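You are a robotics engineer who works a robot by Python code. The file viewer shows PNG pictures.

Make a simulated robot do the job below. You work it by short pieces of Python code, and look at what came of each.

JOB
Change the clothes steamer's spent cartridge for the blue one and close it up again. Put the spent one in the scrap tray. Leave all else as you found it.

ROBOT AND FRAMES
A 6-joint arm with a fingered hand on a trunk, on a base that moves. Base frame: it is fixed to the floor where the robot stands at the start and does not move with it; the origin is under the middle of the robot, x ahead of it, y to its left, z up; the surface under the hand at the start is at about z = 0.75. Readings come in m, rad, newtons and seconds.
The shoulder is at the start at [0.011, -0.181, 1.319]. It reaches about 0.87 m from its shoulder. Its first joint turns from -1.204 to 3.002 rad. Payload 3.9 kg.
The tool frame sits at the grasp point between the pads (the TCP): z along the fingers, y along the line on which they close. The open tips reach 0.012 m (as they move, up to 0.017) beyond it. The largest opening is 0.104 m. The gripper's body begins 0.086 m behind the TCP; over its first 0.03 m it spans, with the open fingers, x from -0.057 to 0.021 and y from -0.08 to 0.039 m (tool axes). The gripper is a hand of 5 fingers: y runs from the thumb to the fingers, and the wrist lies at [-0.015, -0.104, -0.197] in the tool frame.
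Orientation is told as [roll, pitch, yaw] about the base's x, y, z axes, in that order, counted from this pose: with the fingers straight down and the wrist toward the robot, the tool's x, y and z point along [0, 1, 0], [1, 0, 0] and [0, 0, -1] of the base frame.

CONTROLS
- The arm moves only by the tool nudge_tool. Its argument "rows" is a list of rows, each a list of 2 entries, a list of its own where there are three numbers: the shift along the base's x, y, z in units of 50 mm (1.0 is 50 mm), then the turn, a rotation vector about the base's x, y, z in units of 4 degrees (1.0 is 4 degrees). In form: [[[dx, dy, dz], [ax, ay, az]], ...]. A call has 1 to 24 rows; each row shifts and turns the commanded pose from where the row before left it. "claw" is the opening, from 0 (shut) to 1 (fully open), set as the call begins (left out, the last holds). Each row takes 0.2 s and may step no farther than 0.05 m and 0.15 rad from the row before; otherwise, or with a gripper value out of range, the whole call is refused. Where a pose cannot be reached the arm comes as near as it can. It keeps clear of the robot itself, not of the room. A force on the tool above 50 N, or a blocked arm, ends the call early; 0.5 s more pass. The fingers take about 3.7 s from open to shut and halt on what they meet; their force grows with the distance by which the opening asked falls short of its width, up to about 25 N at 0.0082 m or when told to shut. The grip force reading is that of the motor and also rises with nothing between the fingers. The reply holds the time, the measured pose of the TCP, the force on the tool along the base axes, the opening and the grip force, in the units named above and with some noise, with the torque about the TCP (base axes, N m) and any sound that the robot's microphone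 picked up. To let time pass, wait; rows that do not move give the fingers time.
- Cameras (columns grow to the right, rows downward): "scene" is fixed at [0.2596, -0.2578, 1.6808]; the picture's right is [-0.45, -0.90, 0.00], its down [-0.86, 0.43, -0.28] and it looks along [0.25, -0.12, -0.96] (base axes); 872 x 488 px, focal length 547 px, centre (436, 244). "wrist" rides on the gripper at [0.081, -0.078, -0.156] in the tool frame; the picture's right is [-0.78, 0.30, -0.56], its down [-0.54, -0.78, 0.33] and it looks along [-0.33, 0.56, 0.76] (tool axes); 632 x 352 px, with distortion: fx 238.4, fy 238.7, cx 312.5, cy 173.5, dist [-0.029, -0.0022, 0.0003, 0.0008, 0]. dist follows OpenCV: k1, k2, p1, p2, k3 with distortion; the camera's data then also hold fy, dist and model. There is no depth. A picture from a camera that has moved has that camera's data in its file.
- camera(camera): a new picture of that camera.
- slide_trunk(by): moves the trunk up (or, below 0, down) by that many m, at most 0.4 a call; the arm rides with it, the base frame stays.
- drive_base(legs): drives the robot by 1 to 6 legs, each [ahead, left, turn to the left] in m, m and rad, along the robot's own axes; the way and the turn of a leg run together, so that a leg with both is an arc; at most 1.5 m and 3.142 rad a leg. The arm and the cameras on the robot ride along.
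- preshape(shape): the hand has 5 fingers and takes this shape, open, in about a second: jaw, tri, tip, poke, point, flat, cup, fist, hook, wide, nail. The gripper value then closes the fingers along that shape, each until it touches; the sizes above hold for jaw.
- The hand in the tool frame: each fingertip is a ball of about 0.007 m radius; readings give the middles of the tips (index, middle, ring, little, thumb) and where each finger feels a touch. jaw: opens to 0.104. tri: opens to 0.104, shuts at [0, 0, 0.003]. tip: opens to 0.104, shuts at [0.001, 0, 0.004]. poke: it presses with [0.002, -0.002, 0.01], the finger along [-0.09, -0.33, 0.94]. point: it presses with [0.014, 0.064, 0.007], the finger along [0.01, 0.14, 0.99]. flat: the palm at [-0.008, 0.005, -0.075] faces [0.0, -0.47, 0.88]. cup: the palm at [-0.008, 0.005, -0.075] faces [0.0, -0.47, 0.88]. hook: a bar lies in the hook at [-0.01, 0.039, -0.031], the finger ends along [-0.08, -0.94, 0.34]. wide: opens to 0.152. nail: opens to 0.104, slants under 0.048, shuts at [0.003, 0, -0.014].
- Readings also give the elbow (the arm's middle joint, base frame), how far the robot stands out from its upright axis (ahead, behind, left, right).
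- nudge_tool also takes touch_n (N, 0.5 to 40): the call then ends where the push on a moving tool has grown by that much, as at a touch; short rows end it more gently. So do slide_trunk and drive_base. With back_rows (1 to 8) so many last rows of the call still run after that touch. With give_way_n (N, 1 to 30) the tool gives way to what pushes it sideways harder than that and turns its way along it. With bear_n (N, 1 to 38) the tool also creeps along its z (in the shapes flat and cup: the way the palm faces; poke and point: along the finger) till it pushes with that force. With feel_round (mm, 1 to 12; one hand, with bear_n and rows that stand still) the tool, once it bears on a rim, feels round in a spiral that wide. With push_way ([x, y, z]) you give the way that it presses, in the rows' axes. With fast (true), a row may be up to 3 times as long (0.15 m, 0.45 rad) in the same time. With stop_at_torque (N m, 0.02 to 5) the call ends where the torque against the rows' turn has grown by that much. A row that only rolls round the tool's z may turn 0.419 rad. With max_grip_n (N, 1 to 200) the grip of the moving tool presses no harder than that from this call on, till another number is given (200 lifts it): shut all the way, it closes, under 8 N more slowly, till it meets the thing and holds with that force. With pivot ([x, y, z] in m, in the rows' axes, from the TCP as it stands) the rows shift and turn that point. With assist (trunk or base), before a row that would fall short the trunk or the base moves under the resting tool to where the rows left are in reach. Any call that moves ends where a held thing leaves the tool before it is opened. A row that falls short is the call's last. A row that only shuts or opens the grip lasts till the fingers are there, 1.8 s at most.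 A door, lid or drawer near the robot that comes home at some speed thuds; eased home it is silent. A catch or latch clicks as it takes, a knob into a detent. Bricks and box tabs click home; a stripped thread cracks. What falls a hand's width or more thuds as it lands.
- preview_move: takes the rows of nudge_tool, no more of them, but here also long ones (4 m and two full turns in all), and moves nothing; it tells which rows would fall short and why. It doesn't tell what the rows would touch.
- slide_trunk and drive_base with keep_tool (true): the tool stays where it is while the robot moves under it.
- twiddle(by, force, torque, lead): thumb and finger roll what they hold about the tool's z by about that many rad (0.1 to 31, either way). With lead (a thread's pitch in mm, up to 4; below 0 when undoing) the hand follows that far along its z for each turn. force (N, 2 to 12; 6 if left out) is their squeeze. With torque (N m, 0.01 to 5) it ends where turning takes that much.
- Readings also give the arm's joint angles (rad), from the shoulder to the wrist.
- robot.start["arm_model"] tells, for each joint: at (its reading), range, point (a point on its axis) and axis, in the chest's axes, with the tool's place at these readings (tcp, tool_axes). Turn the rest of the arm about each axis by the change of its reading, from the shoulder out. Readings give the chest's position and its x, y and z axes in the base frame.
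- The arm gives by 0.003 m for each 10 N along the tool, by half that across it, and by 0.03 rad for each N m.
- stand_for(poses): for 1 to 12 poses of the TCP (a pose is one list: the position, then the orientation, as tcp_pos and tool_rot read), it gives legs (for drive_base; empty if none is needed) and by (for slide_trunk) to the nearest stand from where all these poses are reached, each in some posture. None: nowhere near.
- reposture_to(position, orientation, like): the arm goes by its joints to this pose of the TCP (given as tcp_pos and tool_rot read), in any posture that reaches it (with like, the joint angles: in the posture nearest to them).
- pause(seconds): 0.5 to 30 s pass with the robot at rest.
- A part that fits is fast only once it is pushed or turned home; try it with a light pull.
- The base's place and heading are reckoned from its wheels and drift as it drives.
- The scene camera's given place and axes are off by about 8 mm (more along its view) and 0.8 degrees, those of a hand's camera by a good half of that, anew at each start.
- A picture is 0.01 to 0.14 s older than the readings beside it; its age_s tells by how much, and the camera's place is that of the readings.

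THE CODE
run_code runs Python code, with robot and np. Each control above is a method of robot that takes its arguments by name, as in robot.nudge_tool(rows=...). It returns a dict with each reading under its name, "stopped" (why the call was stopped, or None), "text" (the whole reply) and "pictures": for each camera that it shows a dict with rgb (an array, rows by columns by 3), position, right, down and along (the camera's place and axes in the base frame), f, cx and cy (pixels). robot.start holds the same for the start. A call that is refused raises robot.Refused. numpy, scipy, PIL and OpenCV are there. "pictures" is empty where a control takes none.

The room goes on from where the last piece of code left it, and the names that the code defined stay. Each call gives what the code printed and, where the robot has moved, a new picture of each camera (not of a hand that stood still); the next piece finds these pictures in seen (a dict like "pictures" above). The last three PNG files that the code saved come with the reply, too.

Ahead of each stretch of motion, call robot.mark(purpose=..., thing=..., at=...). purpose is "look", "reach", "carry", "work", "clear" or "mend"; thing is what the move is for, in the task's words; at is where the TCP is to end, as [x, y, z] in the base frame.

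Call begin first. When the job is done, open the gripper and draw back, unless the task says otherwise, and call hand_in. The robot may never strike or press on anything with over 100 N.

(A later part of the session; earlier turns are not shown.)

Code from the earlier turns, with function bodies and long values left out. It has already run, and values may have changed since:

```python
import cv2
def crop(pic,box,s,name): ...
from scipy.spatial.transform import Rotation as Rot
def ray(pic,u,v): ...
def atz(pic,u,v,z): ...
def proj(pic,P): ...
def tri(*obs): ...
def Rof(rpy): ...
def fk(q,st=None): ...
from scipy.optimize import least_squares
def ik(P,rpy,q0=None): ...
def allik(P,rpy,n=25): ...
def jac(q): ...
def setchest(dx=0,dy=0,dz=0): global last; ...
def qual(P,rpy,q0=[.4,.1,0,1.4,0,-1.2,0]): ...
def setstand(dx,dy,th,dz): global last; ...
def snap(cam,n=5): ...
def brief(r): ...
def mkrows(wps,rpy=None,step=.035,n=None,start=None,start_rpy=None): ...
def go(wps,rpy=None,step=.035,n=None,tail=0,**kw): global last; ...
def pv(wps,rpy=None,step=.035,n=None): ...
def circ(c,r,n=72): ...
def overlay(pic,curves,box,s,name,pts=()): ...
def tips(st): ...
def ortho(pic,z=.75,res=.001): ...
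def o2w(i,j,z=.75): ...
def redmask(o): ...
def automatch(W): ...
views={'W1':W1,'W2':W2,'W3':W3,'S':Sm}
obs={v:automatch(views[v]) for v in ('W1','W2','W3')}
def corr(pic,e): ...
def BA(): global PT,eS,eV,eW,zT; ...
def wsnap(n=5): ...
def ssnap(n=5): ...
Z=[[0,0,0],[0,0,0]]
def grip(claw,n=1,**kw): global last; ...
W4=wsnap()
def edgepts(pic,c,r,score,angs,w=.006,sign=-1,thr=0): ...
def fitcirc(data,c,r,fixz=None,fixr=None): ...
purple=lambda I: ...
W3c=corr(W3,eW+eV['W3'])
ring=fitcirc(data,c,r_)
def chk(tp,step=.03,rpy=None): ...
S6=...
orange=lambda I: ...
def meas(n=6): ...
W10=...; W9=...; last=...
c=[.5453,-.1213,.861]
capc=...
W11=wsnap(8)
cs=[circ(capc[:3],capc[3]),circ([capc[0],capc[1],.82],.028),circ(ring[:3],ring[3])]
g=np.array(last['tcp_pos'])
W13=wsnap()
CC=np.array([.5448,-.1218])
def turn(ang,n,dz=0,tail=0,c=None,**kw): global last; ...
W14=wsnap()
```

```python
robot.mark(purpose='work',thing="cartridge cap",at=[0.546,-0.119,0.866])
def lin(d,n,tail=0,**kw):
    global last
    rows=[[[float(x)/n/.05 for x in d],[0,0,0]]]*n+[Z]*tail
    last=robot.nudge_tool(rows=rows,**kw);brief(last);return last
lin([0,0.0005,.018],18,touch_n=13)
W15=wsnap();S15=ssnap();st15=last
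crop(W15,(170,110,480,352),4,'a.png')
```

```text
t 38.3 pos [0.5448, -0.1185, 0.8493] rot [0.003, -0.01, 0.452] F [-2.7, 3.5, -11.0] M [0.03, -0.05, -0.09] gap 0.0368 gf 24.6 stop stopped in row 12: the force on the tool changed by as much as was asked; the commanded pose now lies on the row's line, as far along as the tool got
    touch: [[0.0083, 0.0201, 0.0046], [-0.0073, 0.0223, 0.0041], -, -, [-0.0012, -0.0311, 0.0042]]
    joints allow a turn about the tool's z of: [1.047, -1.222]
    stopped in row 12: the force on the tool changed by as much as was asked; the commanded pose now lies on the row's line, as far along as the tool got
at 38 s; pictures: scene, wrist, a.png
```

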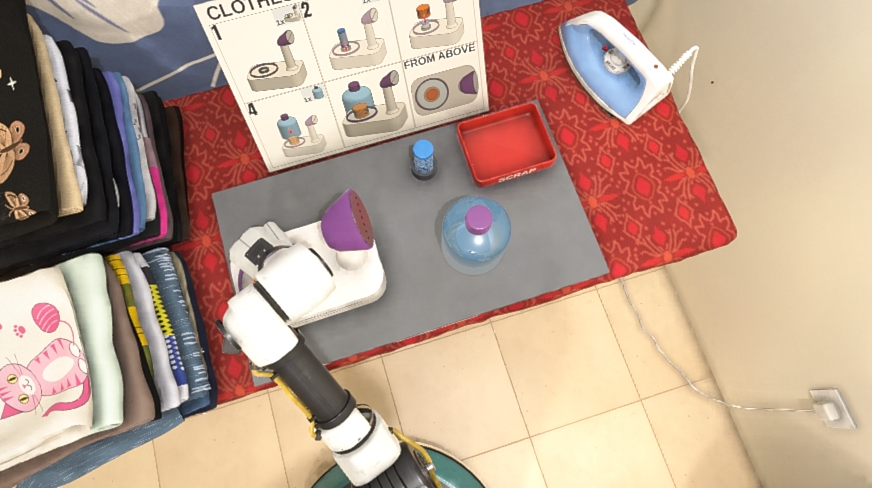

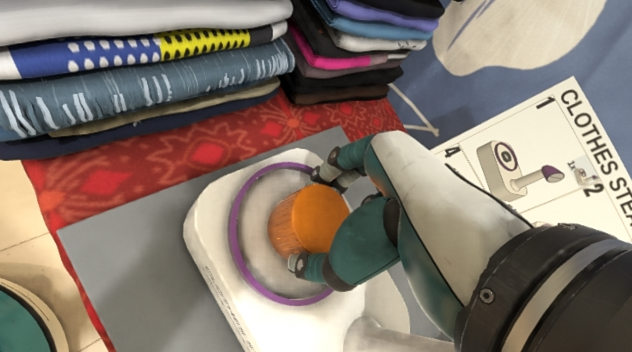

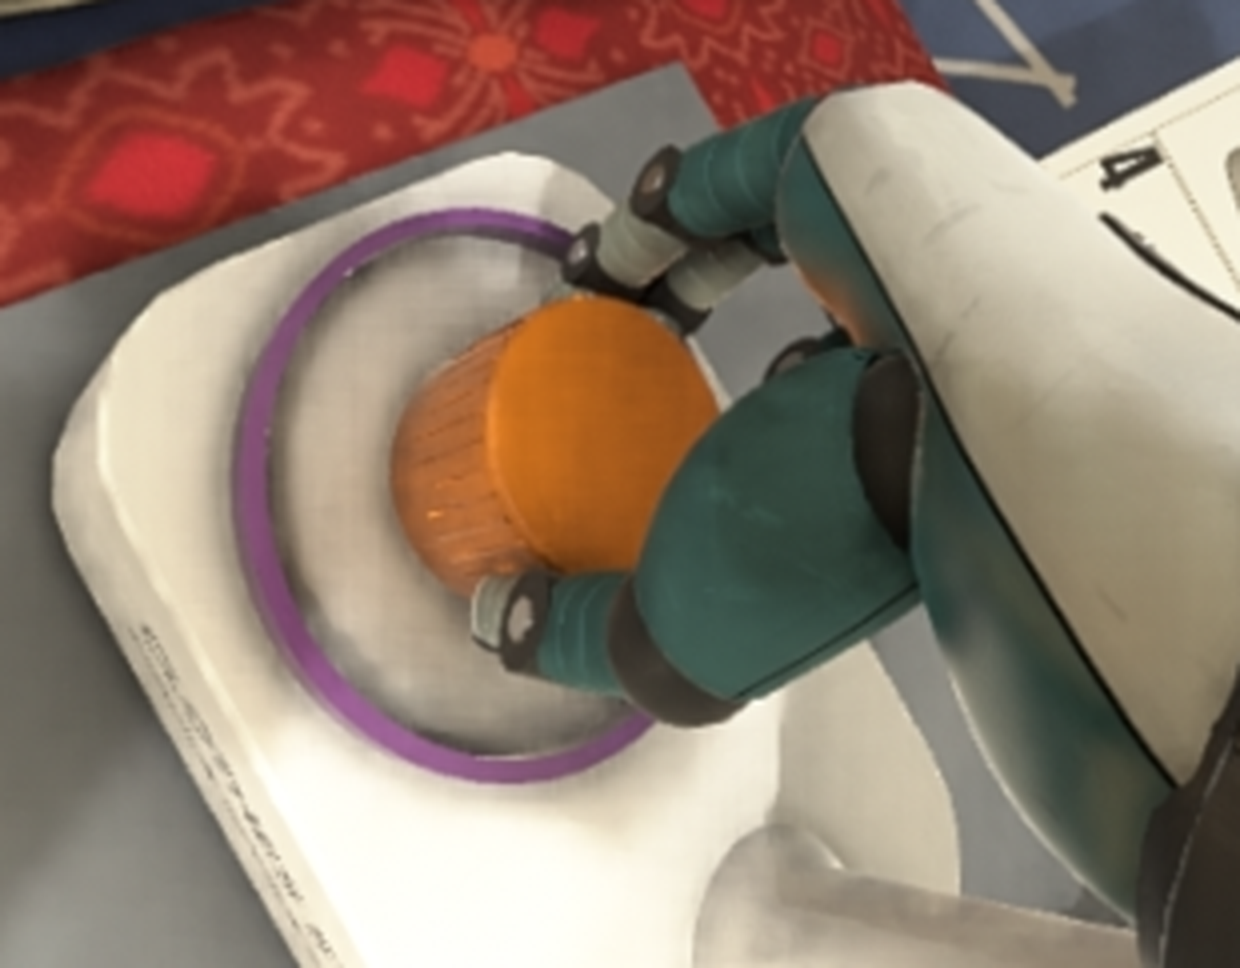

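```python
def sparse(A,B):
    sift=cv2.SIFT_create(contrastThreshold=.01);out=[]
    ka,da=sift.detectAndCompute(cv2.cvtColor(A['rgb'],cv2.COLOR_RGB2GRAY),None);kb,db=sift.detectAndCompute(cv2.cvtColor(B['rgb'],cv2.COLOR_RGB2GRAY),None)
    for m,n in cv2.BFMatcher().knnMatch(da,db,k=2):
        if m.distance<.8*n.distance:
            P,e=tri((A,*ka[m.queryIdx].pt),(B,*kb[m.trainIdx].pt))
            if max(e)<.001: out.append(P)
    return np.array(out)
P=np.vstack([sparse(W9,W4),sparse(W10,W4),sparse(W9,W3c),sparse(W10,W11),sparse(W3c,W10)])
P=P[(P[:,1]>-.03)&(P[:,1]<.2)&(P[:,2]>.8)&(P[:,0]<.75)&(P[:,0]>.3)]
print(P[np.argsort(P[:,2])][::2].round(3))
for yaw in (.45,.1,-.4,-.55,-.7):
    q,e=ik(np.array([.545,-.122,.848]),[0,0,yaw]);_,R_,pts=fk(q)
    fa=pts[4]-pts[3];fa/=np.linalg.norm(fa);d=pts[5]-pts[4];off=-(d-fa*(d@fa));u=off/np.linalg.norm(off)
    print(yaw,'wrist',pts[5].round(3),'housing end',(pts[5]+.112*u).round(3),u.round(2),'cam',(np.array([.545,-.122,.848])+R_@[.081,-.078,-.156]).round(3), proj(S15,pts[5]+.112*u))
crop(W9,(0,0,320,300),4,'a.png')
```

```text
[[ 0.511  0.056  0.801]
 [ 0.497  0.03   0.802]
 [ 0.668  0.093  0.802]
 [ 0.45   0.03   0.803]
 [ 0.522  0.03   0.805]
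 [ 0.514  0.037  0.807]
 [ 0.525  0.057  0.807]
 [ 0.488 -0.014  0.809]
 [ 0.501  0.055  0.81 ]
 [ 0.468  0.042  0.811]
 [ 0.533  0.055  0.811]
 [ 0.527  0.059  0.813]
 [ 0.522  0.032  0.813]
 [ 0.582  0.057  0.814]
 [ 0.541  0.055  0.814]
 [ 0.494  0.066  0.814]
 [ 0.505  0.029  0.815]
 [ 0.505  0.045  0.815]
 [ 0.52   0.028  0.816]
 [ 0.484  0.037  0.817]
 [ 0.493  0.059  0.818]
 [ 0.486  0.033  0.818]
 [ 0.472  0.046  0.819]
 [ 0.456  0.031  0.819]
 [ 0.501  0.032  0.819]
 [ 0.436  0.006  0.819]
 [ 0.436  0.013  0.819]
 [ 0.616  0.055  0.82 ]
 [ 0.515  0.043  0.82 ]
 [ 0.611  0.027  0.821]
 [ 0.651  0.032  0.821]
 [ 0.465  0.036  0.821]
 [ 0.525  0.054  0.822]
 [ 0.537  0.063  0.822]
 [ 0.658  0.048  0.822]
 [ 0.589  0.037  0.823]
 [ 0.594  0.032  0.823]
 [ 0.625  0.036  0.823]
 [ 0.498  0.065  0.824]
 [ 0.435  0.03   0.825]
 [ 0.521  0.041  0.825]
 [ 0.654  0.053  0.826]
 [ 0.648  0.041  0.826]
 [ 0.458  0.026  0.827]
 [ 0.508  0.052  0.827]
 [ 0.537  0.038  0.828]
 [ 0.516  0.051  0.828]
 [ 0.519  0.032  0.829]
 [ 0.456  0.034  0.83 ]
 [ 0.484  0.061  0.83 ]
 [ 0.63   0.045  0.831]
 [ 0.613  0.034  0.831]
 [ 0.495  0.055  0.831]
 [ 0.589  0.029  0.831]
 [ 0.52   0.038  0.832]
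 [ 0.584  0.033  0.832]
 [ 0.452  0.027  0.833]
 [ 0.491  0.049  0.833]
 [ 0.47   0.052  0.834]
 [ 0.489  0.066  0.834]
 [ 0.519  0.037  0.834]
 [ 0.605  0.053  0.835]
 [ 0.506  0.054  0.835]
 [ 0.537  0.051  0.835]
 [ 0.656  0.063  0.835]
 [ 0.499  0.048  0.835]
 [ 0.482  0.031  0.836]
 [ 0.46   0.044  0.836]
 [ 0.523  0.054  0.838]
 [ 0.466  0.036  0.838]
 [ 0.531  0.058  0.839]
 [ 0.598  0.054  0.839]
 [ 0.456  0.032  0.84 ]
 [ 0.531  0.035  0.84 ]
 [ 0.642  0.061  0.841]
 [ 0.481  0.046  0.841]
 [ 0.588  0.05   0.841]
 [ 0.535  0.047  0.841]
 [ 0.579  0.058  0.842]
 [ 0.47   0.05   0.842]
 [ 0.527  0.047  0.843]
 [ 0.473  0.046  0.843]
 [ 0.471  0.057  0.843]
 [ 0.687  0.021  0.843]
 [ 0.64   0.056  0.844]
 [ 0.599  0.048  0.844]
 [ 0.504  0.061  0.845]
 [ 0.504  0.045  0.845]
 [ 0.676  0.071  0.845]
 [ 0.644  0.051  0.845]
 [ 0.644  0.052  0.846]
 [ 0.464  0.036  0.846]
 [ 0.683  0.017  0.846]
 [ 0.747  0.022  0.847]
 [ 0.472  0.046  0.847]
 [ 0.509  0.047  0.847]
 [ 0.504  0.06   0.848]
 [ 0.504  0.044  0.848]
 [ 0.517  0.082  0.848]
 [ 0.456  0.028  0.85 ]
 [ 0.455  0.051  0.85 ]
 [ 0.531  0.054  0.851]
 [ 0.641  0.051  0.851]
 [ 0.634  0.055  0.851]
 [ 0.668  0.06   0.851]
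 [ 0.521  0.045  0.852]
 [ 0.646  0.058  0.852]
 [ 0.651  0.064  0.852]
 [ 0.523  0.044  0.853]
 [ 0.667  0.06   0.853]
 [ 0.6    0.047  0.853]
 [ 0.476  0.035  0.853]
 [ 0.682  0.079  0.854]
 [ 0.473  0.049  0.854]
 [ 0.586  0.056  0.854]
 [ 0.51   0.054  0.855]
 [ 0.643  0.057  0.855]
 [ 0.564  0.052  0.855]
 [ 0.484  0.025  0.855]
 [ 0.438  0.012  0.856]
 [ 0.466  0.032  0.856]
 [ 0.585  0.079  0.857]
 [ 0.635  0.048  0.857]
 [ 0.439  0.017  0.858]
 [ 0.487  0.04   0.859]
 [ 0.479  0.04   0.859]
 [ 0.449  0.055  0.859]
 [ 0.528  0.052  0.859]
 [ 0.471  0.04   0.86 ]
 [ 0.466  0.025  0.86 ]
 [ 0.473  0.045  0.862]
 [ 0.431  0.025  0.864]
 [ 0.526  0.049  0.865]
 [ 0.528  0.072  0.867]
 [ 0.516  0.078  0.868]
 [ 0.707  0.009  0.871]
 [ 0.635  0.082  0.873]
 [ 0.481 -0.026  0.873]
 [ 0.472  0.037  0.876]
 [ 0.532  0.07   0.878]
 [ 0.54   0.07   0.879]
 [ 0.44   0.039  0.88 ]
 [ 0.437  0.034  0.88 ]
 [ 0.52   0.058  0.881]
 [ 0.57   0.074  0.881]
 [ 0.656  0.084  0.882]
 [ 0.531  0.057  0.883]
 [ 0.57   0.073  0.884]
 [ 0.567  0.072  0.887]
 [ 0.576  0.077  0.888]
 [ 0.442  0.032  0.89 ]
 [ 0.437  0.018  0.897]
 [ 0.673  0.043  0.901]
 [ 0.67   0.039  0.902]
 [ 0.676  0.023  0.904]
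 [ 0.653  0.077  0.905]
 [ 0.665  0.038  0.907]
 [ 0.437  0.018  0.912]
 [ 0.447  0.033  0.913]
 [ 0.669  0.03   0.913]
 [ 0.457  0.014  0.916]
 [ 0.665  0.028  0.918]
 [ 0.664  0.028  0.918]
 [ 0.44   0.016  0.924]
 [ 0.521  0.026  0.929]
 [ 0.48   0.08   0.934]
 [ 0.706  0.017  0.952]
 [ 0.568  0.136  0.953]
 [ 0.446  0.002  0.956]
 [ 0.561  0.131  0.968]
 [ 0.537  0.126  0.969]
 [ 0.563  0.127  0.969]
 [ 0.563  0.124  0.97 ]
 [ 0.536  0.128  0.971]
 [ 0.544  0.112  0.971]
 [ 0.525  0.115  0.971]
 [ 0.548  0.115  0.971]
 [ 0.569  0.124  0.972]
 [ 0.525  0.113  0.972]
 [ 0.508  0.015  0.975]
 [ 0.703  0.041  0.992]
 [ 0.566 -0.005  1.063]]
0.45 wrist [ 0.458 -0.181  1.045] housing end [ 0.467 -0.095  0.974] [ 0.08  0.76 -0.64] cam [ 0.44  -0.083  1.004] [[246.1711 313.0213]]
0.1 wrist [ 0.443 -0.147  1.045] housing end [ 0.451 -0.065  0.97 ] [ 0.07  0.74 -0.67] cam [ 0.459 -0.049  1.004] [[228.6306 335.051 ]]
-0.4 wrist [ 0.443 -0.095  1.045] housing end [ 0.445 -0.02   0.962] [ 0.02  0.67 -0.74] cam [ 0.505 -0.017  1.004] [[199.071  355.1333]]
-0.55 wrist [ 0.448 -0.08   1.045] housing end [ 0.447 -0.009  0.959] [-0.01  0.64 -0.77] cam [ 0.521 -0.012  1.004] [[190.4724 357.6141]]
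-0.7 wrist [ 0.455 -0.066  1.045] housing end [0.452 0.002 0.957] [-0.03  0.61 -0.79] cam [ 0.538 -0.01   1.004] [[182.2792 358.282 ]]
at 38 s; pictures: a.png
```

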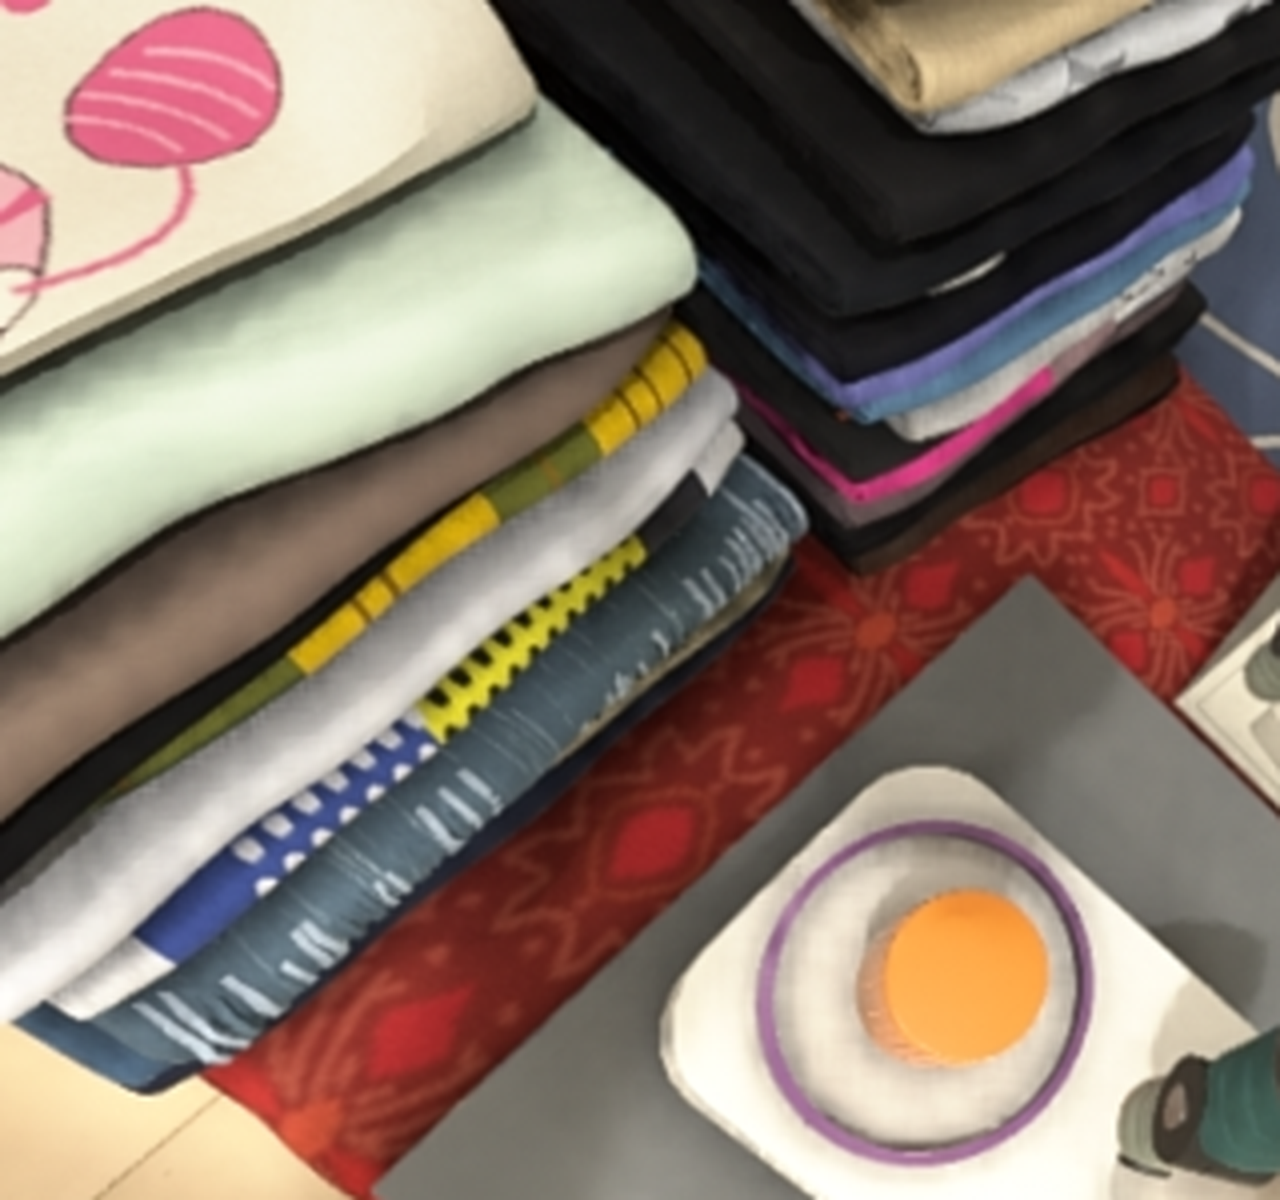

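```python
robot.mark(purpose='work',thing="cartridge cap",at=[0.545,-0.122,0.848])
lin([0,0,-.004],2,tail=2,claw=.72)
if last['finger_gap']>.062:
    go([(.5455,-.1218,.848)],[0,0,-.7],n=10)
    W16=wsnap();S16=ssnap();st16=last
    cs=[circ(capc[:3],capc[3]),circ([capc[0],capc[1],.82],.028),circ([.5453,-.122,.827],.0611)]
    overlay(W16,cs,(190,120,410,330),5,'a.png',tips(last))
```

```text
t 39.6 pos [0.5469, -0.1195, 0.8463] rot [-0.001, -0.006, 0.454] F [-0.1, 0.7, 0.2] M [0.0, 0.0, 0.0] gap 0.0735 gf 0.1 stop None
    mean force: [-0.12, 0.27, -0.07]
    joints allow a turn about the tool's z of: [1.047, -1.396]
t 42.8 pos [0.5436, -0.1228, 0.8493] rot [0.002, 0.007, -0.7] F [0.4, 0.2, 0.0] M [0.0, -0.01, 0.0] gap 0.0779 gf 0.1 stop None
    joints allow a turn about the tool's z of: [0.873, -2.443]
at 43 s; pictures: scene, wrist, a.png
```

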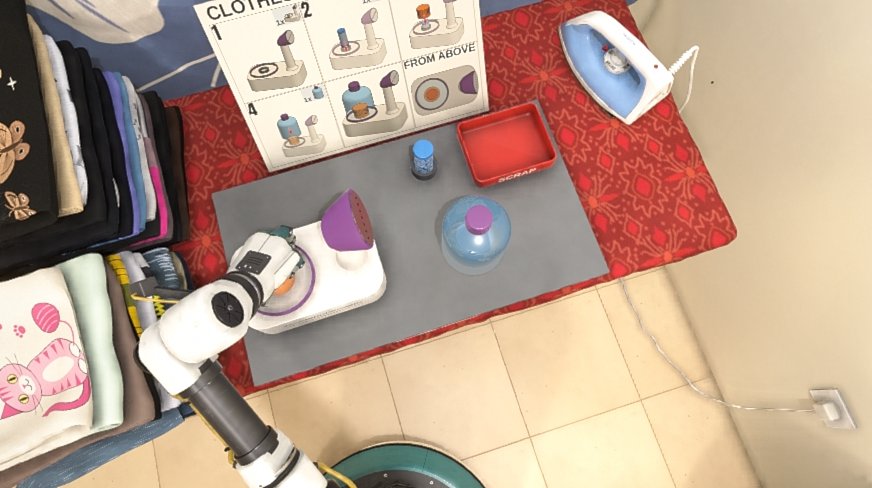

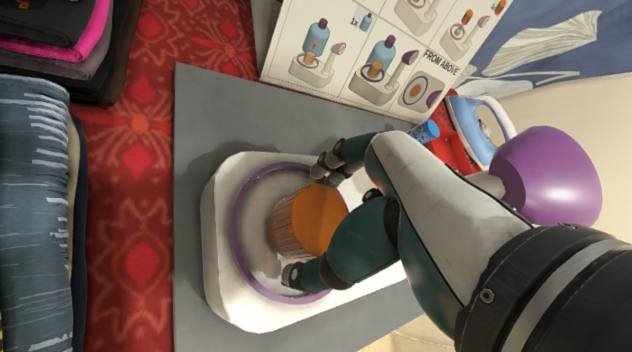

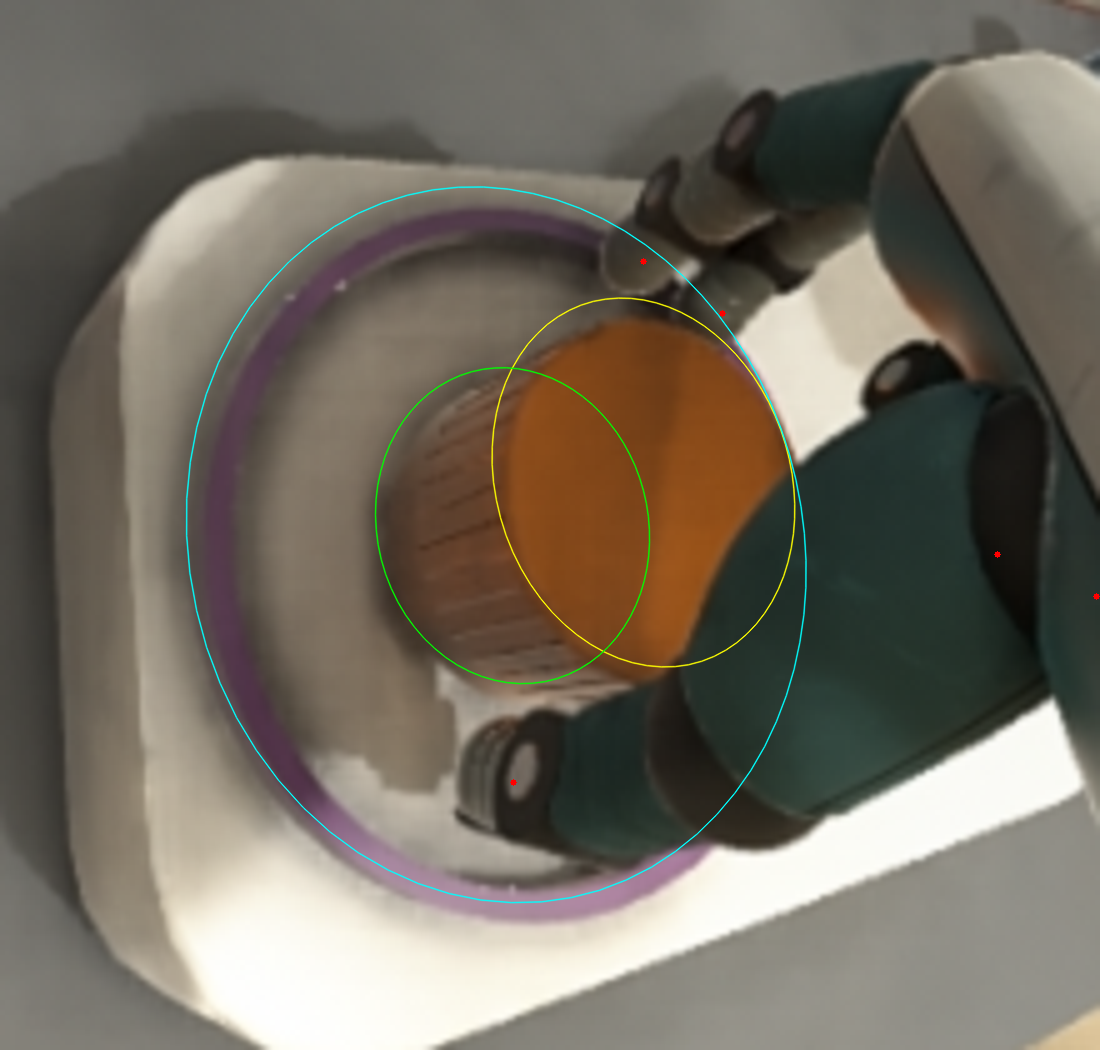

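```python
def shift(A,B,box):
    a=cv2.cvtColor(A['rgb'],cv2.COLOR_RGB2GRAY)[box[1]:box[3],box[0]:box[2]].astype(np.float32);b=cv2.cvtColor(B['rgb'],cv2.COLOR_RGB2GRAY)[box[1]:box[3],box[0]:box[2]].astype(np.float32)
    cc,M=cv2.findTransformECC(a,b,np.eye(2,3,dtype=np.float32),cv2.MOTION_TRANSLATION);return round(cc,3),M[:,2]
print('steamer',shift(S6,S16,(315,180,395,320)),shift(S6,S16,(268,305,330,345)),'tray',shift(S6,S16,(400,90,560,150)))
def uncorr(pic,e):
    B=np.array([pic['right'],pic['down'],pic['along']]).T;A=B@Rot.from_rotvec(e[3:]).as_matrix().T;o=dict(pic)
    o['position']=pic['position']-A@e[:3];o['right'],o['down'],o['along']=A.T;return o
raw={k:uncorr(globals()[k],eW) for k in ('W4','W5','W6','W7','W8','W9','W10','W11','W12','W13','W14','W15','W16')}
rawS={k:uncorr(globals()[k],eS) for k in ('S6','S10','S16')}
def ringfit(W,a0=20,a1=215,z=.827,c=(.545,-.122)):
    return fitcirc([(W,edgepts(W,[c[0],c[1],z],.061,purple,np.radians(np.arange(a0,a1,4)),w=.007,thr=4))],[c[0],c[1],z],.061,fixr=.0611)
for k in ('W10','W11','W12','W13','W14','W15','W16'): print(k,end=' ');ringfit(globals()[k])
for k in ('W4','W7','W9','W10','W11','W14','W16'):
    views[k]=raw[k];obs[k]=automatch(raw[k]);print(k,len(obs[k]))
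BA()
for k,v in eV.items():print(k,v)
```

```text
steamer (0.991, array([0.5832, 0.4052], dtype=float32)) (0.974, array([0.7408, 0.5864], dtype=float32)) tray (0.995, array([ 0.0295, -0.0477], dtype=float32))
W10 circle [ 0.5453 -0.1219  0.8267  0.061 ] n 49 med 0.00010842784415814044
W11 circle [ 0.5458 -0.1224  0.8254  0.061 ] n 49 med 0.00013174193388851285
W12 circle [ 0.5458 -0.1225  0.8256  0.061 ] n 49 med 0.00011629078231151918
W13 circle [ 0.5461 -0.1228  0.8268  0.061 ] n 49 med 0.0001409855484699879
W14 circle [ 0.5468 -0.1202  0.8273  0.061 ] n 45 med 0.00011786263666332952
W15 circle [ 0.5463 -0.1206  0.8259  0.061 ] n 45 med 0.0001292686026380524
W16 circle [ 0.5412 -0.1241  0.8261  0.061 ] n 44 med 0.00012048643168510731
W4 25
W7 24
W9 21
W10 23
W11 24
W14 21
W16 18
rms 0.3415978074954437 eW [-0.     -0.0007 -0.0068  0.0018 -0.0019  0.0012] eS [ 0.0057 -0.0026  0.0104  0.0028 -0.0045 -0.0179] z 0.7498261072467977
blue [ 0.6382 -0.4197  0.8413]
cardL [ 0.7564 -0.1645  0.7537]
h1 [ 0.551  -0.2815  0.9747]
h7 [ 0.4914 -0.2733  0.9738]
knob [ 0.5411 -0.1195  0.9689]
matFL [ 0.761  -0.0557  0.7523]
matNL [ 0.412  -0.0106  0.7516]
matNR [ 0.3281 -0.6281  0.7506]
W1 [-0.      0.0001 -0.0002 -0.0008  0.0001  0.0002]
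W2 [-0.      0.0002  0.0001  0.001   0.0006 -0.0016]
W3 [-0.0001 -0.0003  0.0005 -0.0006  0.      0.0011]
W4 [-0.0001  0.0001 -0.0001 -0.0002  0.     -0.0001]
W7 [ 0.0002 -0.0001  0.      0.0004  0.0008 -0.0005]
W9 [-0.0001  0.0001  0.0001  0.0001 -0.001  -0.0008]
W10 [-0.     -0.0001  0.0006  0.0001 -0.0001 -0.0003]
W11 [-0.     -0.0004 -0.0004  0.0007 -0.0001  0.0014]
W14 [-0.0001  0.0004 -0.0002 -0.002  -0.0008  0.0002]
W16 [ 0.0002 -0.     -0.0005  0.0014 -0.      0.0006]
at 43 s; pictures: none, as the robot has not moved
```

```python
for k in raw: globals()[k]=corr(raw[k],eW+eV.get(k,0))
for k in rawS: globals()[k]=corr(rawS[k],eS)
def capfit(W,c,z=.864,fixr=.0283):
    return fitcirc([(W,edgepts(W,[c[0],c[1],z],.028,orange,np.radians(np.arange(-75,50,4))+np.arctan2(W['along'][1],W['along'][0])+.54,w=.005,thr=5))],[c[0],c[1],z],.028,fixr=fixr)
c=[.543,-.12,.829]
fitcirc([(W,edgepts(W,c,.061,purple,np.radians(np.arange(20,215,5)),w=.005,thr=4)) for W in (W9,W10,W11)],c,.061)
for k in ('W9','W10','W11','W12','W13','W14','W15','W16'): print(k,end=' ');ringfit(globals()[k],z=.829,c=(.543,-.12))
```

```text
circle [ 0.5426 -0.12    0.8306  0.0606] n 117 med 0.00016118162650347045
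W9 circle [ 0.5434 -0.1206  0.827   0.061 ] n 49 med 0.00012757180106846844
W10 circle [ 0.5432 -0.1205  0.829   0.061 ] n 49 med 9.65237549184414e-05
W11 circle [ 0.5433 -0.1206  0.8291  0.061 ] n 49 med 0.00015037167643149052
W12 circle [ 0.5432 -0.1211  0.8285  0.061 ] n 49 med 0.00012012321772165296
W13 circle [ 0.5435 -0.1214  0.8298  0.061 ] n 49 med 0.00013683762301199692
W14 circle [ 0.5435 -0.1203  0.8296  0.061 ] n 45 med 9.115492273319148e-05
W15 circle [ 0.5436 -0.1202  0.8283  0.061 ] n 45 med 8.97066750417605e-05
W16 circle [ 0.5407 -0.1213  0.8292  0.061 ] n 44 med 0.00016467378232953508
at 43 s; pictures: none, as the robot has not moved
```

```python
CC=np.array([.5415,-.1212])
grip(0,n=2);g2=last
W17=wsnap()
turn(1.15,16,dz=.0015,stop_at_torque=.35)
W18=wsnap();S18=ssnap();st18=last
print('steamer',shift(S6,S18,(345,180,395,300)))
crop(W17,(170,110,480,352),3,'a.png');crop(W18,(170,110,480,352),3,'b.png')
```

```text
t 45.2 pos [0.5439, -0.1227, 0.8489] rot [0.004, 0.005, -0.699] F [0.2, 0.7, -0.3] M [-0.06, -0.03, -0.03] gap 0.0381 gf 17.6 stop None
    mean force: [0.29, 0.08, 0.21]
    touch: [[0.0065, 0.021, 0.0038], [-0.008, 0.0199, 0.0041], -, -, [-0.0007, -0.031, 0.0027]]
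    joints allow a turn about the tool's z of: [0.873, -2.443]
[[0.009, 0.0252, 0.004], [-0.0096, 0.0248, 0.0038], [-0.024, -0.0074, -0.0617], [-0.0357, -0.0083, -0.0671], [0.0016, -0.0352, 0.0023]]
t 48.8 pos [0.5434, -0.118, 0.8502] rot [0.005, 0.001, 0.449] F [0.4, 3.8, -1.6] M [0.01, -0.07, -0.05] gap 0.0368 gf 24.6 stop None
    touch: [[0.0077, 0.0211, 0.004], [-0.0088, 0.0208, 0.0047], -, -, [-0.002, -0.031, 0.0028]]
    joints allow a turn about the tool's z of: [1.047, -1.222]
steamer (0.99, array([0.6032, 0.1523], dtype=float32))
at 49 s; pictures: scene, wrist, a.png, b.png
```

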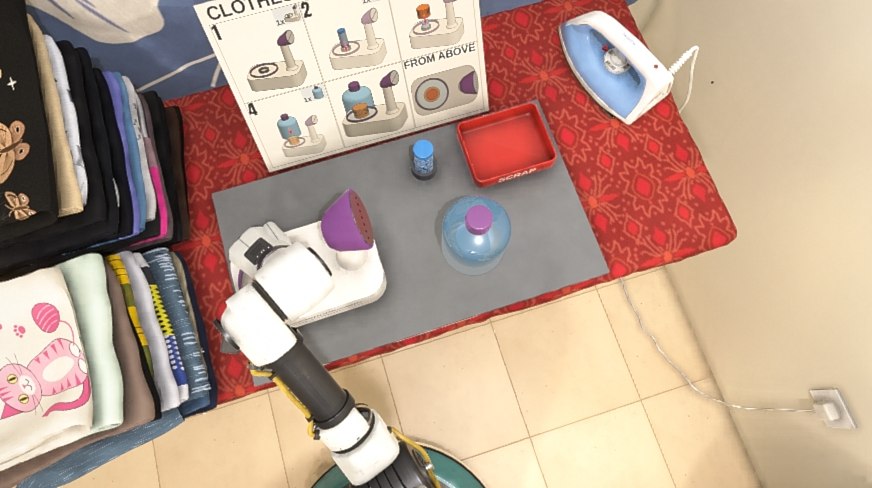

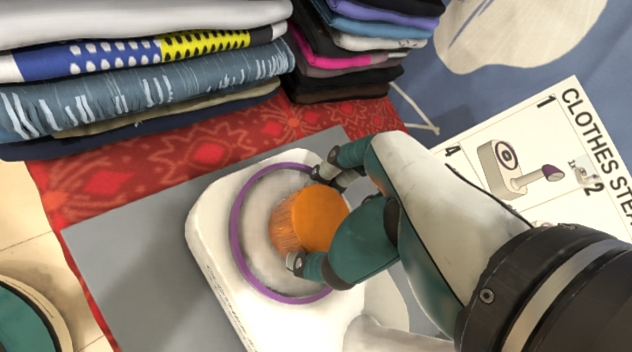

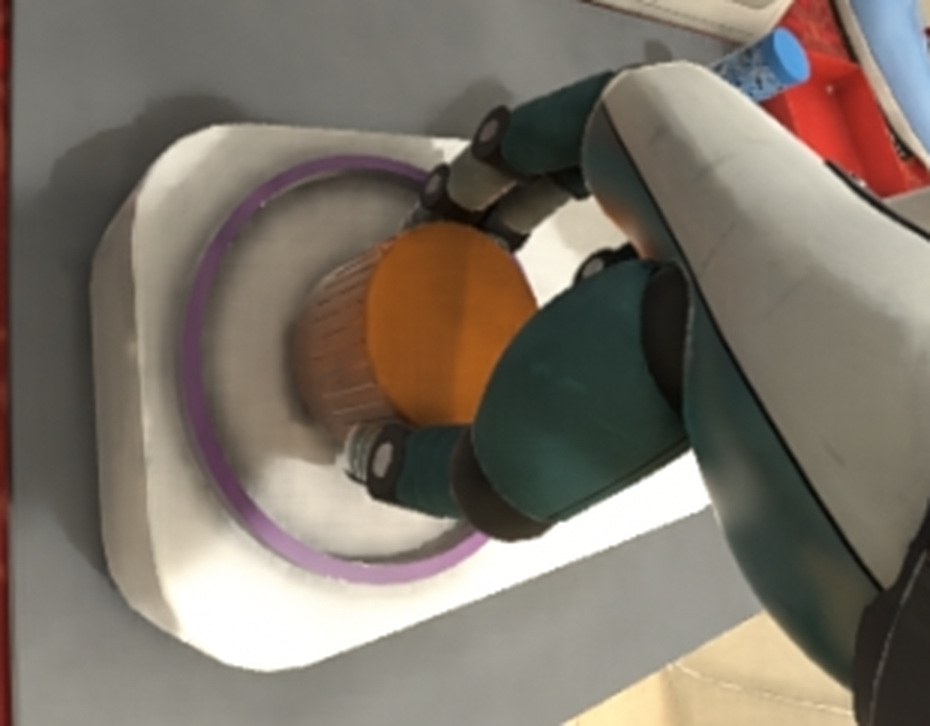

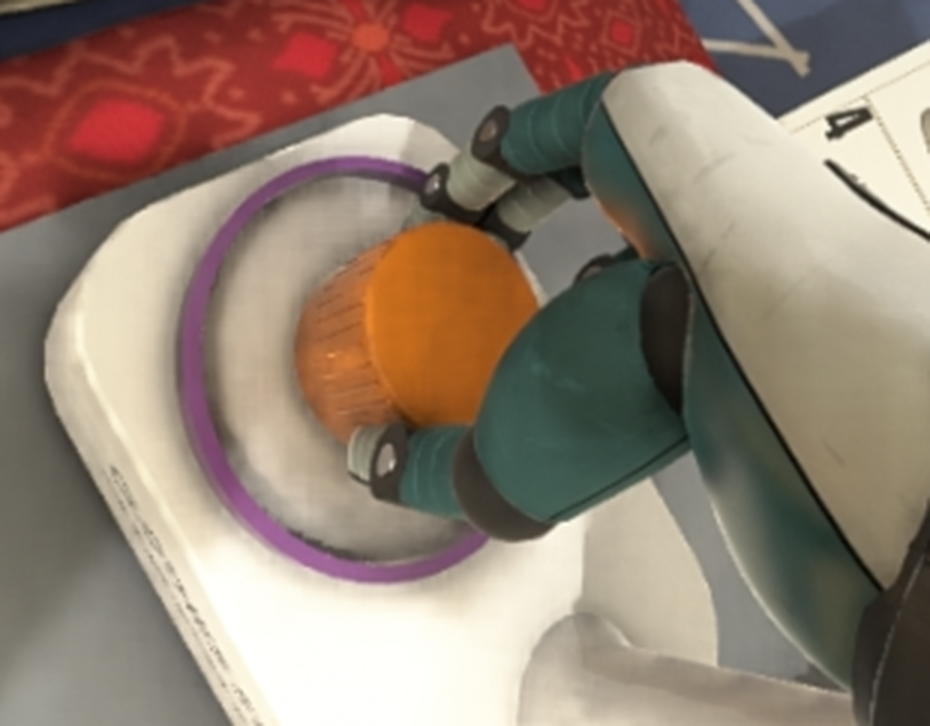

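```python
import io,contextlib
def quiet(f,*a,**k):
    with contextlib.redirect_stdout(io.StringIO()): return f(*a,**k)
org=lambda I:100*(I[...,0]-I[...,2])/(I[...,0]+I[...,2]+1)
def caph(W,z0=.864):
    yw=np.arctan2(W['along'][1],W['along'][0])+.54
    c=[CC[0],CC[1],.829]
    r=quiet(fitcirc,[(W,edgepts(W,c,.061,purple,np.radians(np.arange(15,205,4))+yw,w=.006,thr=3))],c,.061,fixr=.0611)
    c=[r[0],r[1],z0+r[2]-.829]
    uv=edgepts(W,c,.028,orange,np.radians(np.arange(-55,25,3))+yw,w=.005,thr=5)
    s=least_squares(lambda z:np.array([np.linalg.norm(atz(W,u,v,z[0])[:2]-r[:2])-.0281 for u,v in uv])/.0003,[c[2]],loss='cauchy')
    return r[:3],round((s.x[0]-r[2])*1000,2)
for k in ('W10','W11','W12','W13','W14','W15','W16','W17','W18'): print(k,caph(globals()[k]))
lin([0,0.001,.008],6,touch_n=3)
```

```text
W10 (array([ 0.5432, -0.1204,  0.829 ]), np.float64(34.39))
W11 (array([ 0.5434, -0.1206,  0.8289]), np.float64(33.72))
W12 (array([ 0.5433, -0.1211,  0.8285]), np.float64(33.87))
W13 (array([ 0.5436, -0.1215,  0.8294]), np.float64(33.87))
W14 (array([ 0.5435, -0.1202,  0.8294]), np.float64(34.16))
W15 (array([ 0.5436, -0.1201,  0.8283]), np.float64(33.8))
W16 (array([ 0.5406, -0.1213,  0.8296]), np.float64(33.37))
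W17 (array([ 0.5405, -0.1213,  0.829 ]), np.float64(33.59))
W18 (array([ 0.5432, -0.1203,  0.8289]), np.float64(34.54))
t 50.1 pos [0.5432, -0.1181, 0.8501] rot [0.007, -0.002, 0.455] F [1.6, 2.8, 0.4] M [0.04, -0.07, -0.02] gap 0.0367 gf 24.6 stop stopped in row 4: the force on the tool changed by as much as was asked; the commanded pose now lies on the row's line, as far along as the tool got
    touch: [[0.0069, 0.0219, 0.004], [-0.0078, 0.0212, 0.0047], -, -, [-0.0002, -0.0294, 0.003]]
    joints allow a turn about the tool's z of: [1.047, -1.222]
    stopped in row 4: the force on the tool changed by as much as was asked; the commanded pose now lies on the row's line, as far along as the tool got
at 50 s; pictures: scene, wrist
```

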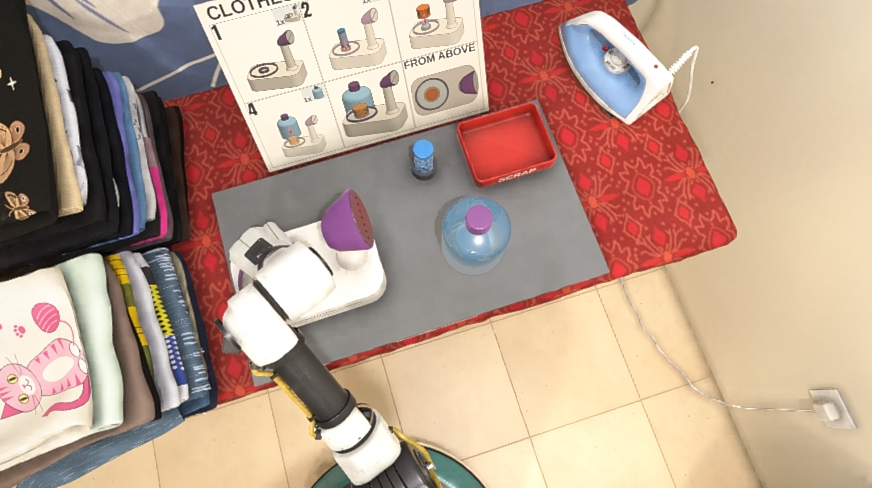

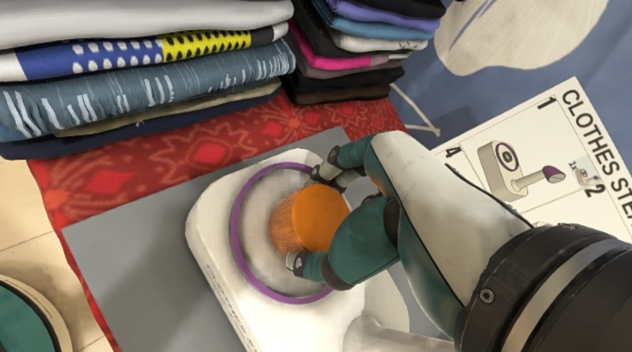

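```python
def turn(ang,n,d=(0,0,0),tail=0,c=None,**kw):
    global last
    c=CC if c is None else c
    pvt=[float(c[0]-last['tcp_pos'][0]),float(c[1]-last['tcp_pos'][1]),0.]
    rows=[[[float(x)/n/.05 for x in d],[0,0,float(np.degrees(ang)/4/n)]]]*n+[Z]*tail
    last=robot.nudge_tool(rows=rows,pivot=pvt,**kw);brief(last);return last
total=1.5;zc=.8485;logW=[]
def unscrew():
    global total,zc
    quiet(grip,.72,n=1)
    if last['finger_gap']<.066: quiet(grip,.72,n=2)
    zc+=.0005
    quiet(go,[(.5440,-.1218,zc)],[0,0,-.7],n=10)
    quiet(grip,0,n=1);z0=last['tcp_pos'][2];print('grip',last['tcp_pos'],last['finger_force'],last['fingertips'][4])
    if last['finger_force']<8: quiet(grip,0,n=2)
    turn(1.15,12,d=(.0005,.002,.0035),tail=2,stop_at_torque=.35);total+=1.15
    W=wsnap(3);logW.append(W);print('total',total,'rise',last['tcp_pos'][2]-z0,caph(W,.864+total*.0005))
    return last['tcp_pos'][2]-z0
for i in range(2):
    rise=unscrew()
    if last['stopped'] or last.get('mean force',[0,0,0])[2]>-1.5: break
print(last.keys())
crop(logW[-1],(170,110,480,352),3,'a.png')
```

```text
grip [0.542, -0.1214, 0.8493] 24.7 [0.0003, -0.0314, 0.0028]
t 58.7 pos [0.5423, -0.12, 0.8494] rot [-0.003, 0.003, 0.545] F [2.6, -2.2, -5.2] M [-0.05, -0.05, -0.06] gap 0.0407 gf 24.9 stop None
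    mean force: [2.81, -0.91, -5.71]
    touch: [[0.0085, 0.0235, 0.004], [-0.0073, 0.0251, 0.0047], -, -, [-0.0003, -0.028, 0.0032]]
    joints allow a turn about the tool's z of: [0.873, -1.222]
total 2.65 rise 9.999999999998899e-05 (array([ 0.5439, -0.1199,  0.8294]), np.float64(35.46))
grip [0.5444, -0.122, 0.8522] 24.5 [0.0019, -0.0349, 0.0027]
t 68.2 pos [0.5427, -0.1176, 0.8537] rot [0.002, -0.012, 0.463] F [0.6, -3.7, -5.3] M [0.01, -0.01, -0.03] gap 0.0369 gf 24.8 stop None
    mean force: [0.78, -2.36, -4.97]
    touch: [[0.0074, 0.021, 0.0035], [-0.0078, 0.021, 0.0038], -, -, [-0.0023, -0.0305, 0.0033]]
    joints allow a turn about the tool's z of: [0.873, -1.222]
total 3.8 rise 0.0015000000000000568 (array([ 0.5421, -0.1197,  0.8288]), np.float64(35.76))
dict_keys(['stopped', 'text', 'time_s', 'tcp_pos', 'tool_rot', 'force', 'mean force', 'moment', 'finger_gap', 'finger_force', 'shape', 'fingertips', 'touch', 'joint angles', 'elbow', "joints allow a turn about the tool's z of", 'trunk travel left (down, up)', 'robot x, y, heading', 'stands out', 'chest position', 'chest axes', 'pictures'])
at 68 s; pictures: scene, wrist, a.png
```

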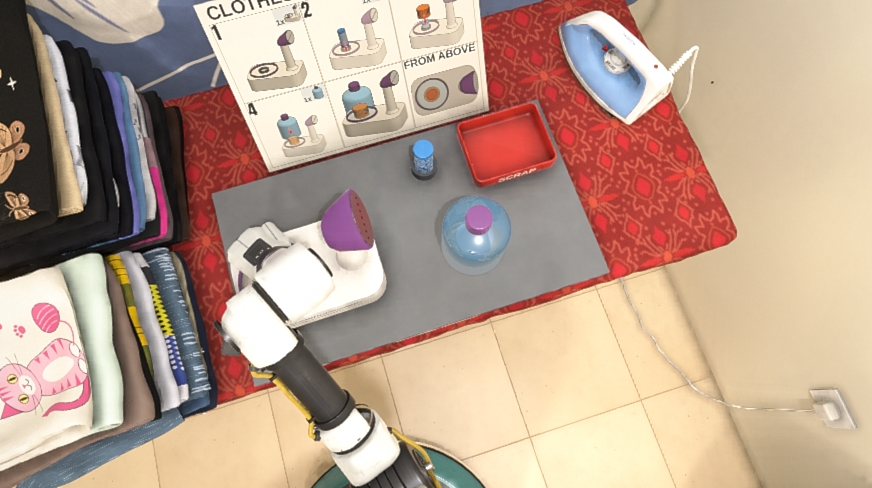

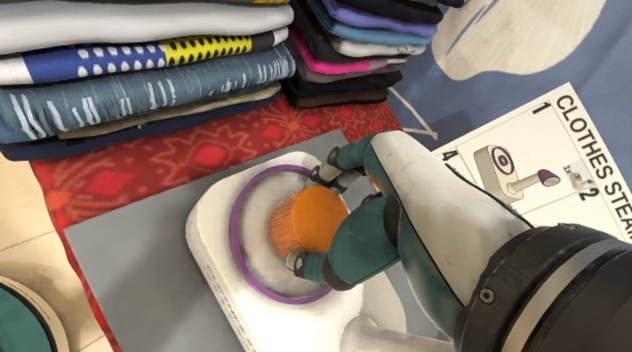

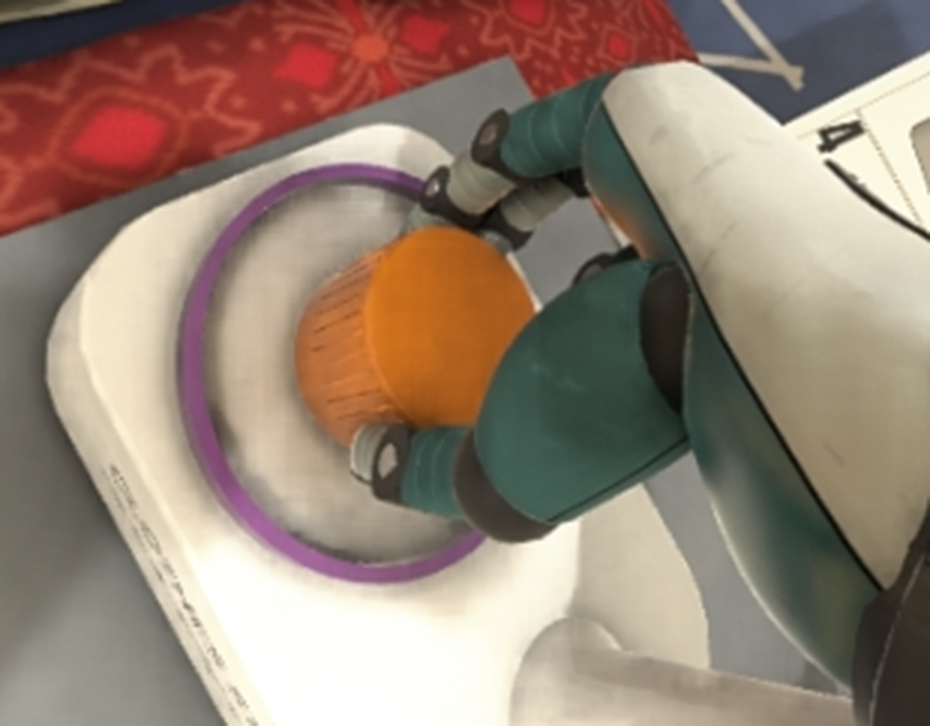

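```python
def unscrew():
    global total,zc
    quiet(grip,.72,n=1)
    if last['finger_gap']<.066: quiet(grip,.72,n=2)
    zc+=.0005
    go([(.5436,-.1218,zc)],[0,0,-.7],n=12)
    quiet(grip,0,n=1);z0=last['tcp_pos'][2];y0=last['tool_rot'][2];print('grip',last['tcp_pos'],last['finger_force'],last['fingertips'][4])
    if last['finger_force']<8: quiet(grip,0,n=2)
    turn(.47-y0,12,d=(0,.001,.003),tail=2,stop_at_torque=.35);total+=last['tool_rot'][2]-y0
    W=wsnap(3);logW.append(W);print('total',total,'rise',last['tcp_pos'][2]-z0,caph(W,.864+total*.0005))
    return last['tcp_pos'][2]-z0
for i in range(3):
    rise=unscrew()
    if last['stopped'] or last.get('mean force',[0,0,0])[2]>-1.8: break
print('steamer',shift(S6,ssnap(),(345,180,395,300)))
crop(logW[-1],(170,110,480,352),3,'a.png')
```

```text
t 73.8 pos [0.5443, -0.1219, 0.8511] rot [0.001, 0.006, -0.706] F [-0.3, 0.2, 0.1] M [-0.01, -0.02, -0.01] gap 0.0743 gf 0.1 stop None
    joints allow a turn about the tool's z of: [0.873, -2.443]
grip [0.544, -0.1219, 0.8512] 24.8 [-0.0001, -0.0353, 0.0028]
t 79.1 pos [0.5441, -0.1172, 0.8538] rot [-0.001, 0.006, 0.474] F [-0.9, 2.0, -3.6] M [0.0, -0.06, -0.07] gap 0.0385 gf 25.1 stop None
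    mean force: [-0.27, 1.49, -3.37]
    touch: [[0.0081, 0.0207, 0.0046], [-0.0081, 0.022, 0.0036], -, -, [0.0011, -0.0309, 0.0031]]
    joints allow a turn about the tool's z of: [0.873, -1.222]
total 4.978 rise 0.0026000000000000467 (array([ 0.5429, -0.1203,  0.8288]), np.float64(36.46))
t 83.6 pos [0.5434, -0.121, 0.8516] rot [-0.003, 0.0, -0.599] F [-0.2, -0.2, 0.7] M [-0.06, -0.01, -0.01] gap 0.0756 gf 0.0 stop None
    out of reach, approached as far as the arm can: row 11 (row 11: the arm would meet the robot's body; short by 0.001 m and 0.052 rad)
    joints allow a turn about the tool's z of: [0.0, -2.269]
grip [0.5434, -0.1212, 0.8511] 25.1 [0.0005, -0.0341, 0.003]
t 89.1 pos [0.5424, -0.1188, 0.852] rot [-0.005, 0.002, 0.47] F [1.0, 1.2, -4.8] M [-0.01, 0.03, -0.04] gap 0.0396 gf 25.2 stop None
    mean force: [1.14, 3.01, -3.8]
    touch: [[0.007, 0.0217, 0.0038], [-0.0069, 0.024, 0.004], -, -, [-0.0004, -0.0302, 0.0027]]
    joints allow a turn about the tool's z of: [0.873, -1.222]
total 6.047 rise 0.0009000000000000119 (array([ 0.542 , -0.1215,  0.8299]), np.float64(36.79))
t 94.0 pos [0.5439, -0.1208, 0.8534] rot [0.005, 0.003, -0.62] F [-0.6, 0.3, 0.4] M [0.01, -0.02, 0.01] gap 0.0744 gf 0.0 stop None
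    joints allow a turn about the tool's z of: [0.0, -2.269]
grip [0.5442, -0.121, 0.8535] 25.0 [0.0, -0.033, 0.0038]
t 99.2 pos [0.5415, -0.1179, 0.8547] rot [0.002, -0.005, 0.475] F [4.3, 3.0, -3.8] M [0.0, 0.02, -0.03] gap 0.0389 gf 24.6 stop None
    mean force: [3.24, 3.69, -2.17]
    touch: [[0.007, 0.0243, 0.0045], [-0.0089, 0.023, 0.0041], -, -, [-0.0001, -0.0283, 0.0028]]
    joints allow a turn about the tool's z of: [0.873, -1.222]
total 7.138999999999999 rise 0.0011999999999999789 (array([ 0.5425, -0.1211,  0.829 ]), np.float64(37.44))
steamer (0.991, array([0.5927, 0.131 ], dtype=float32))
at 99 s; pictures: scene, wrist, a.png
```

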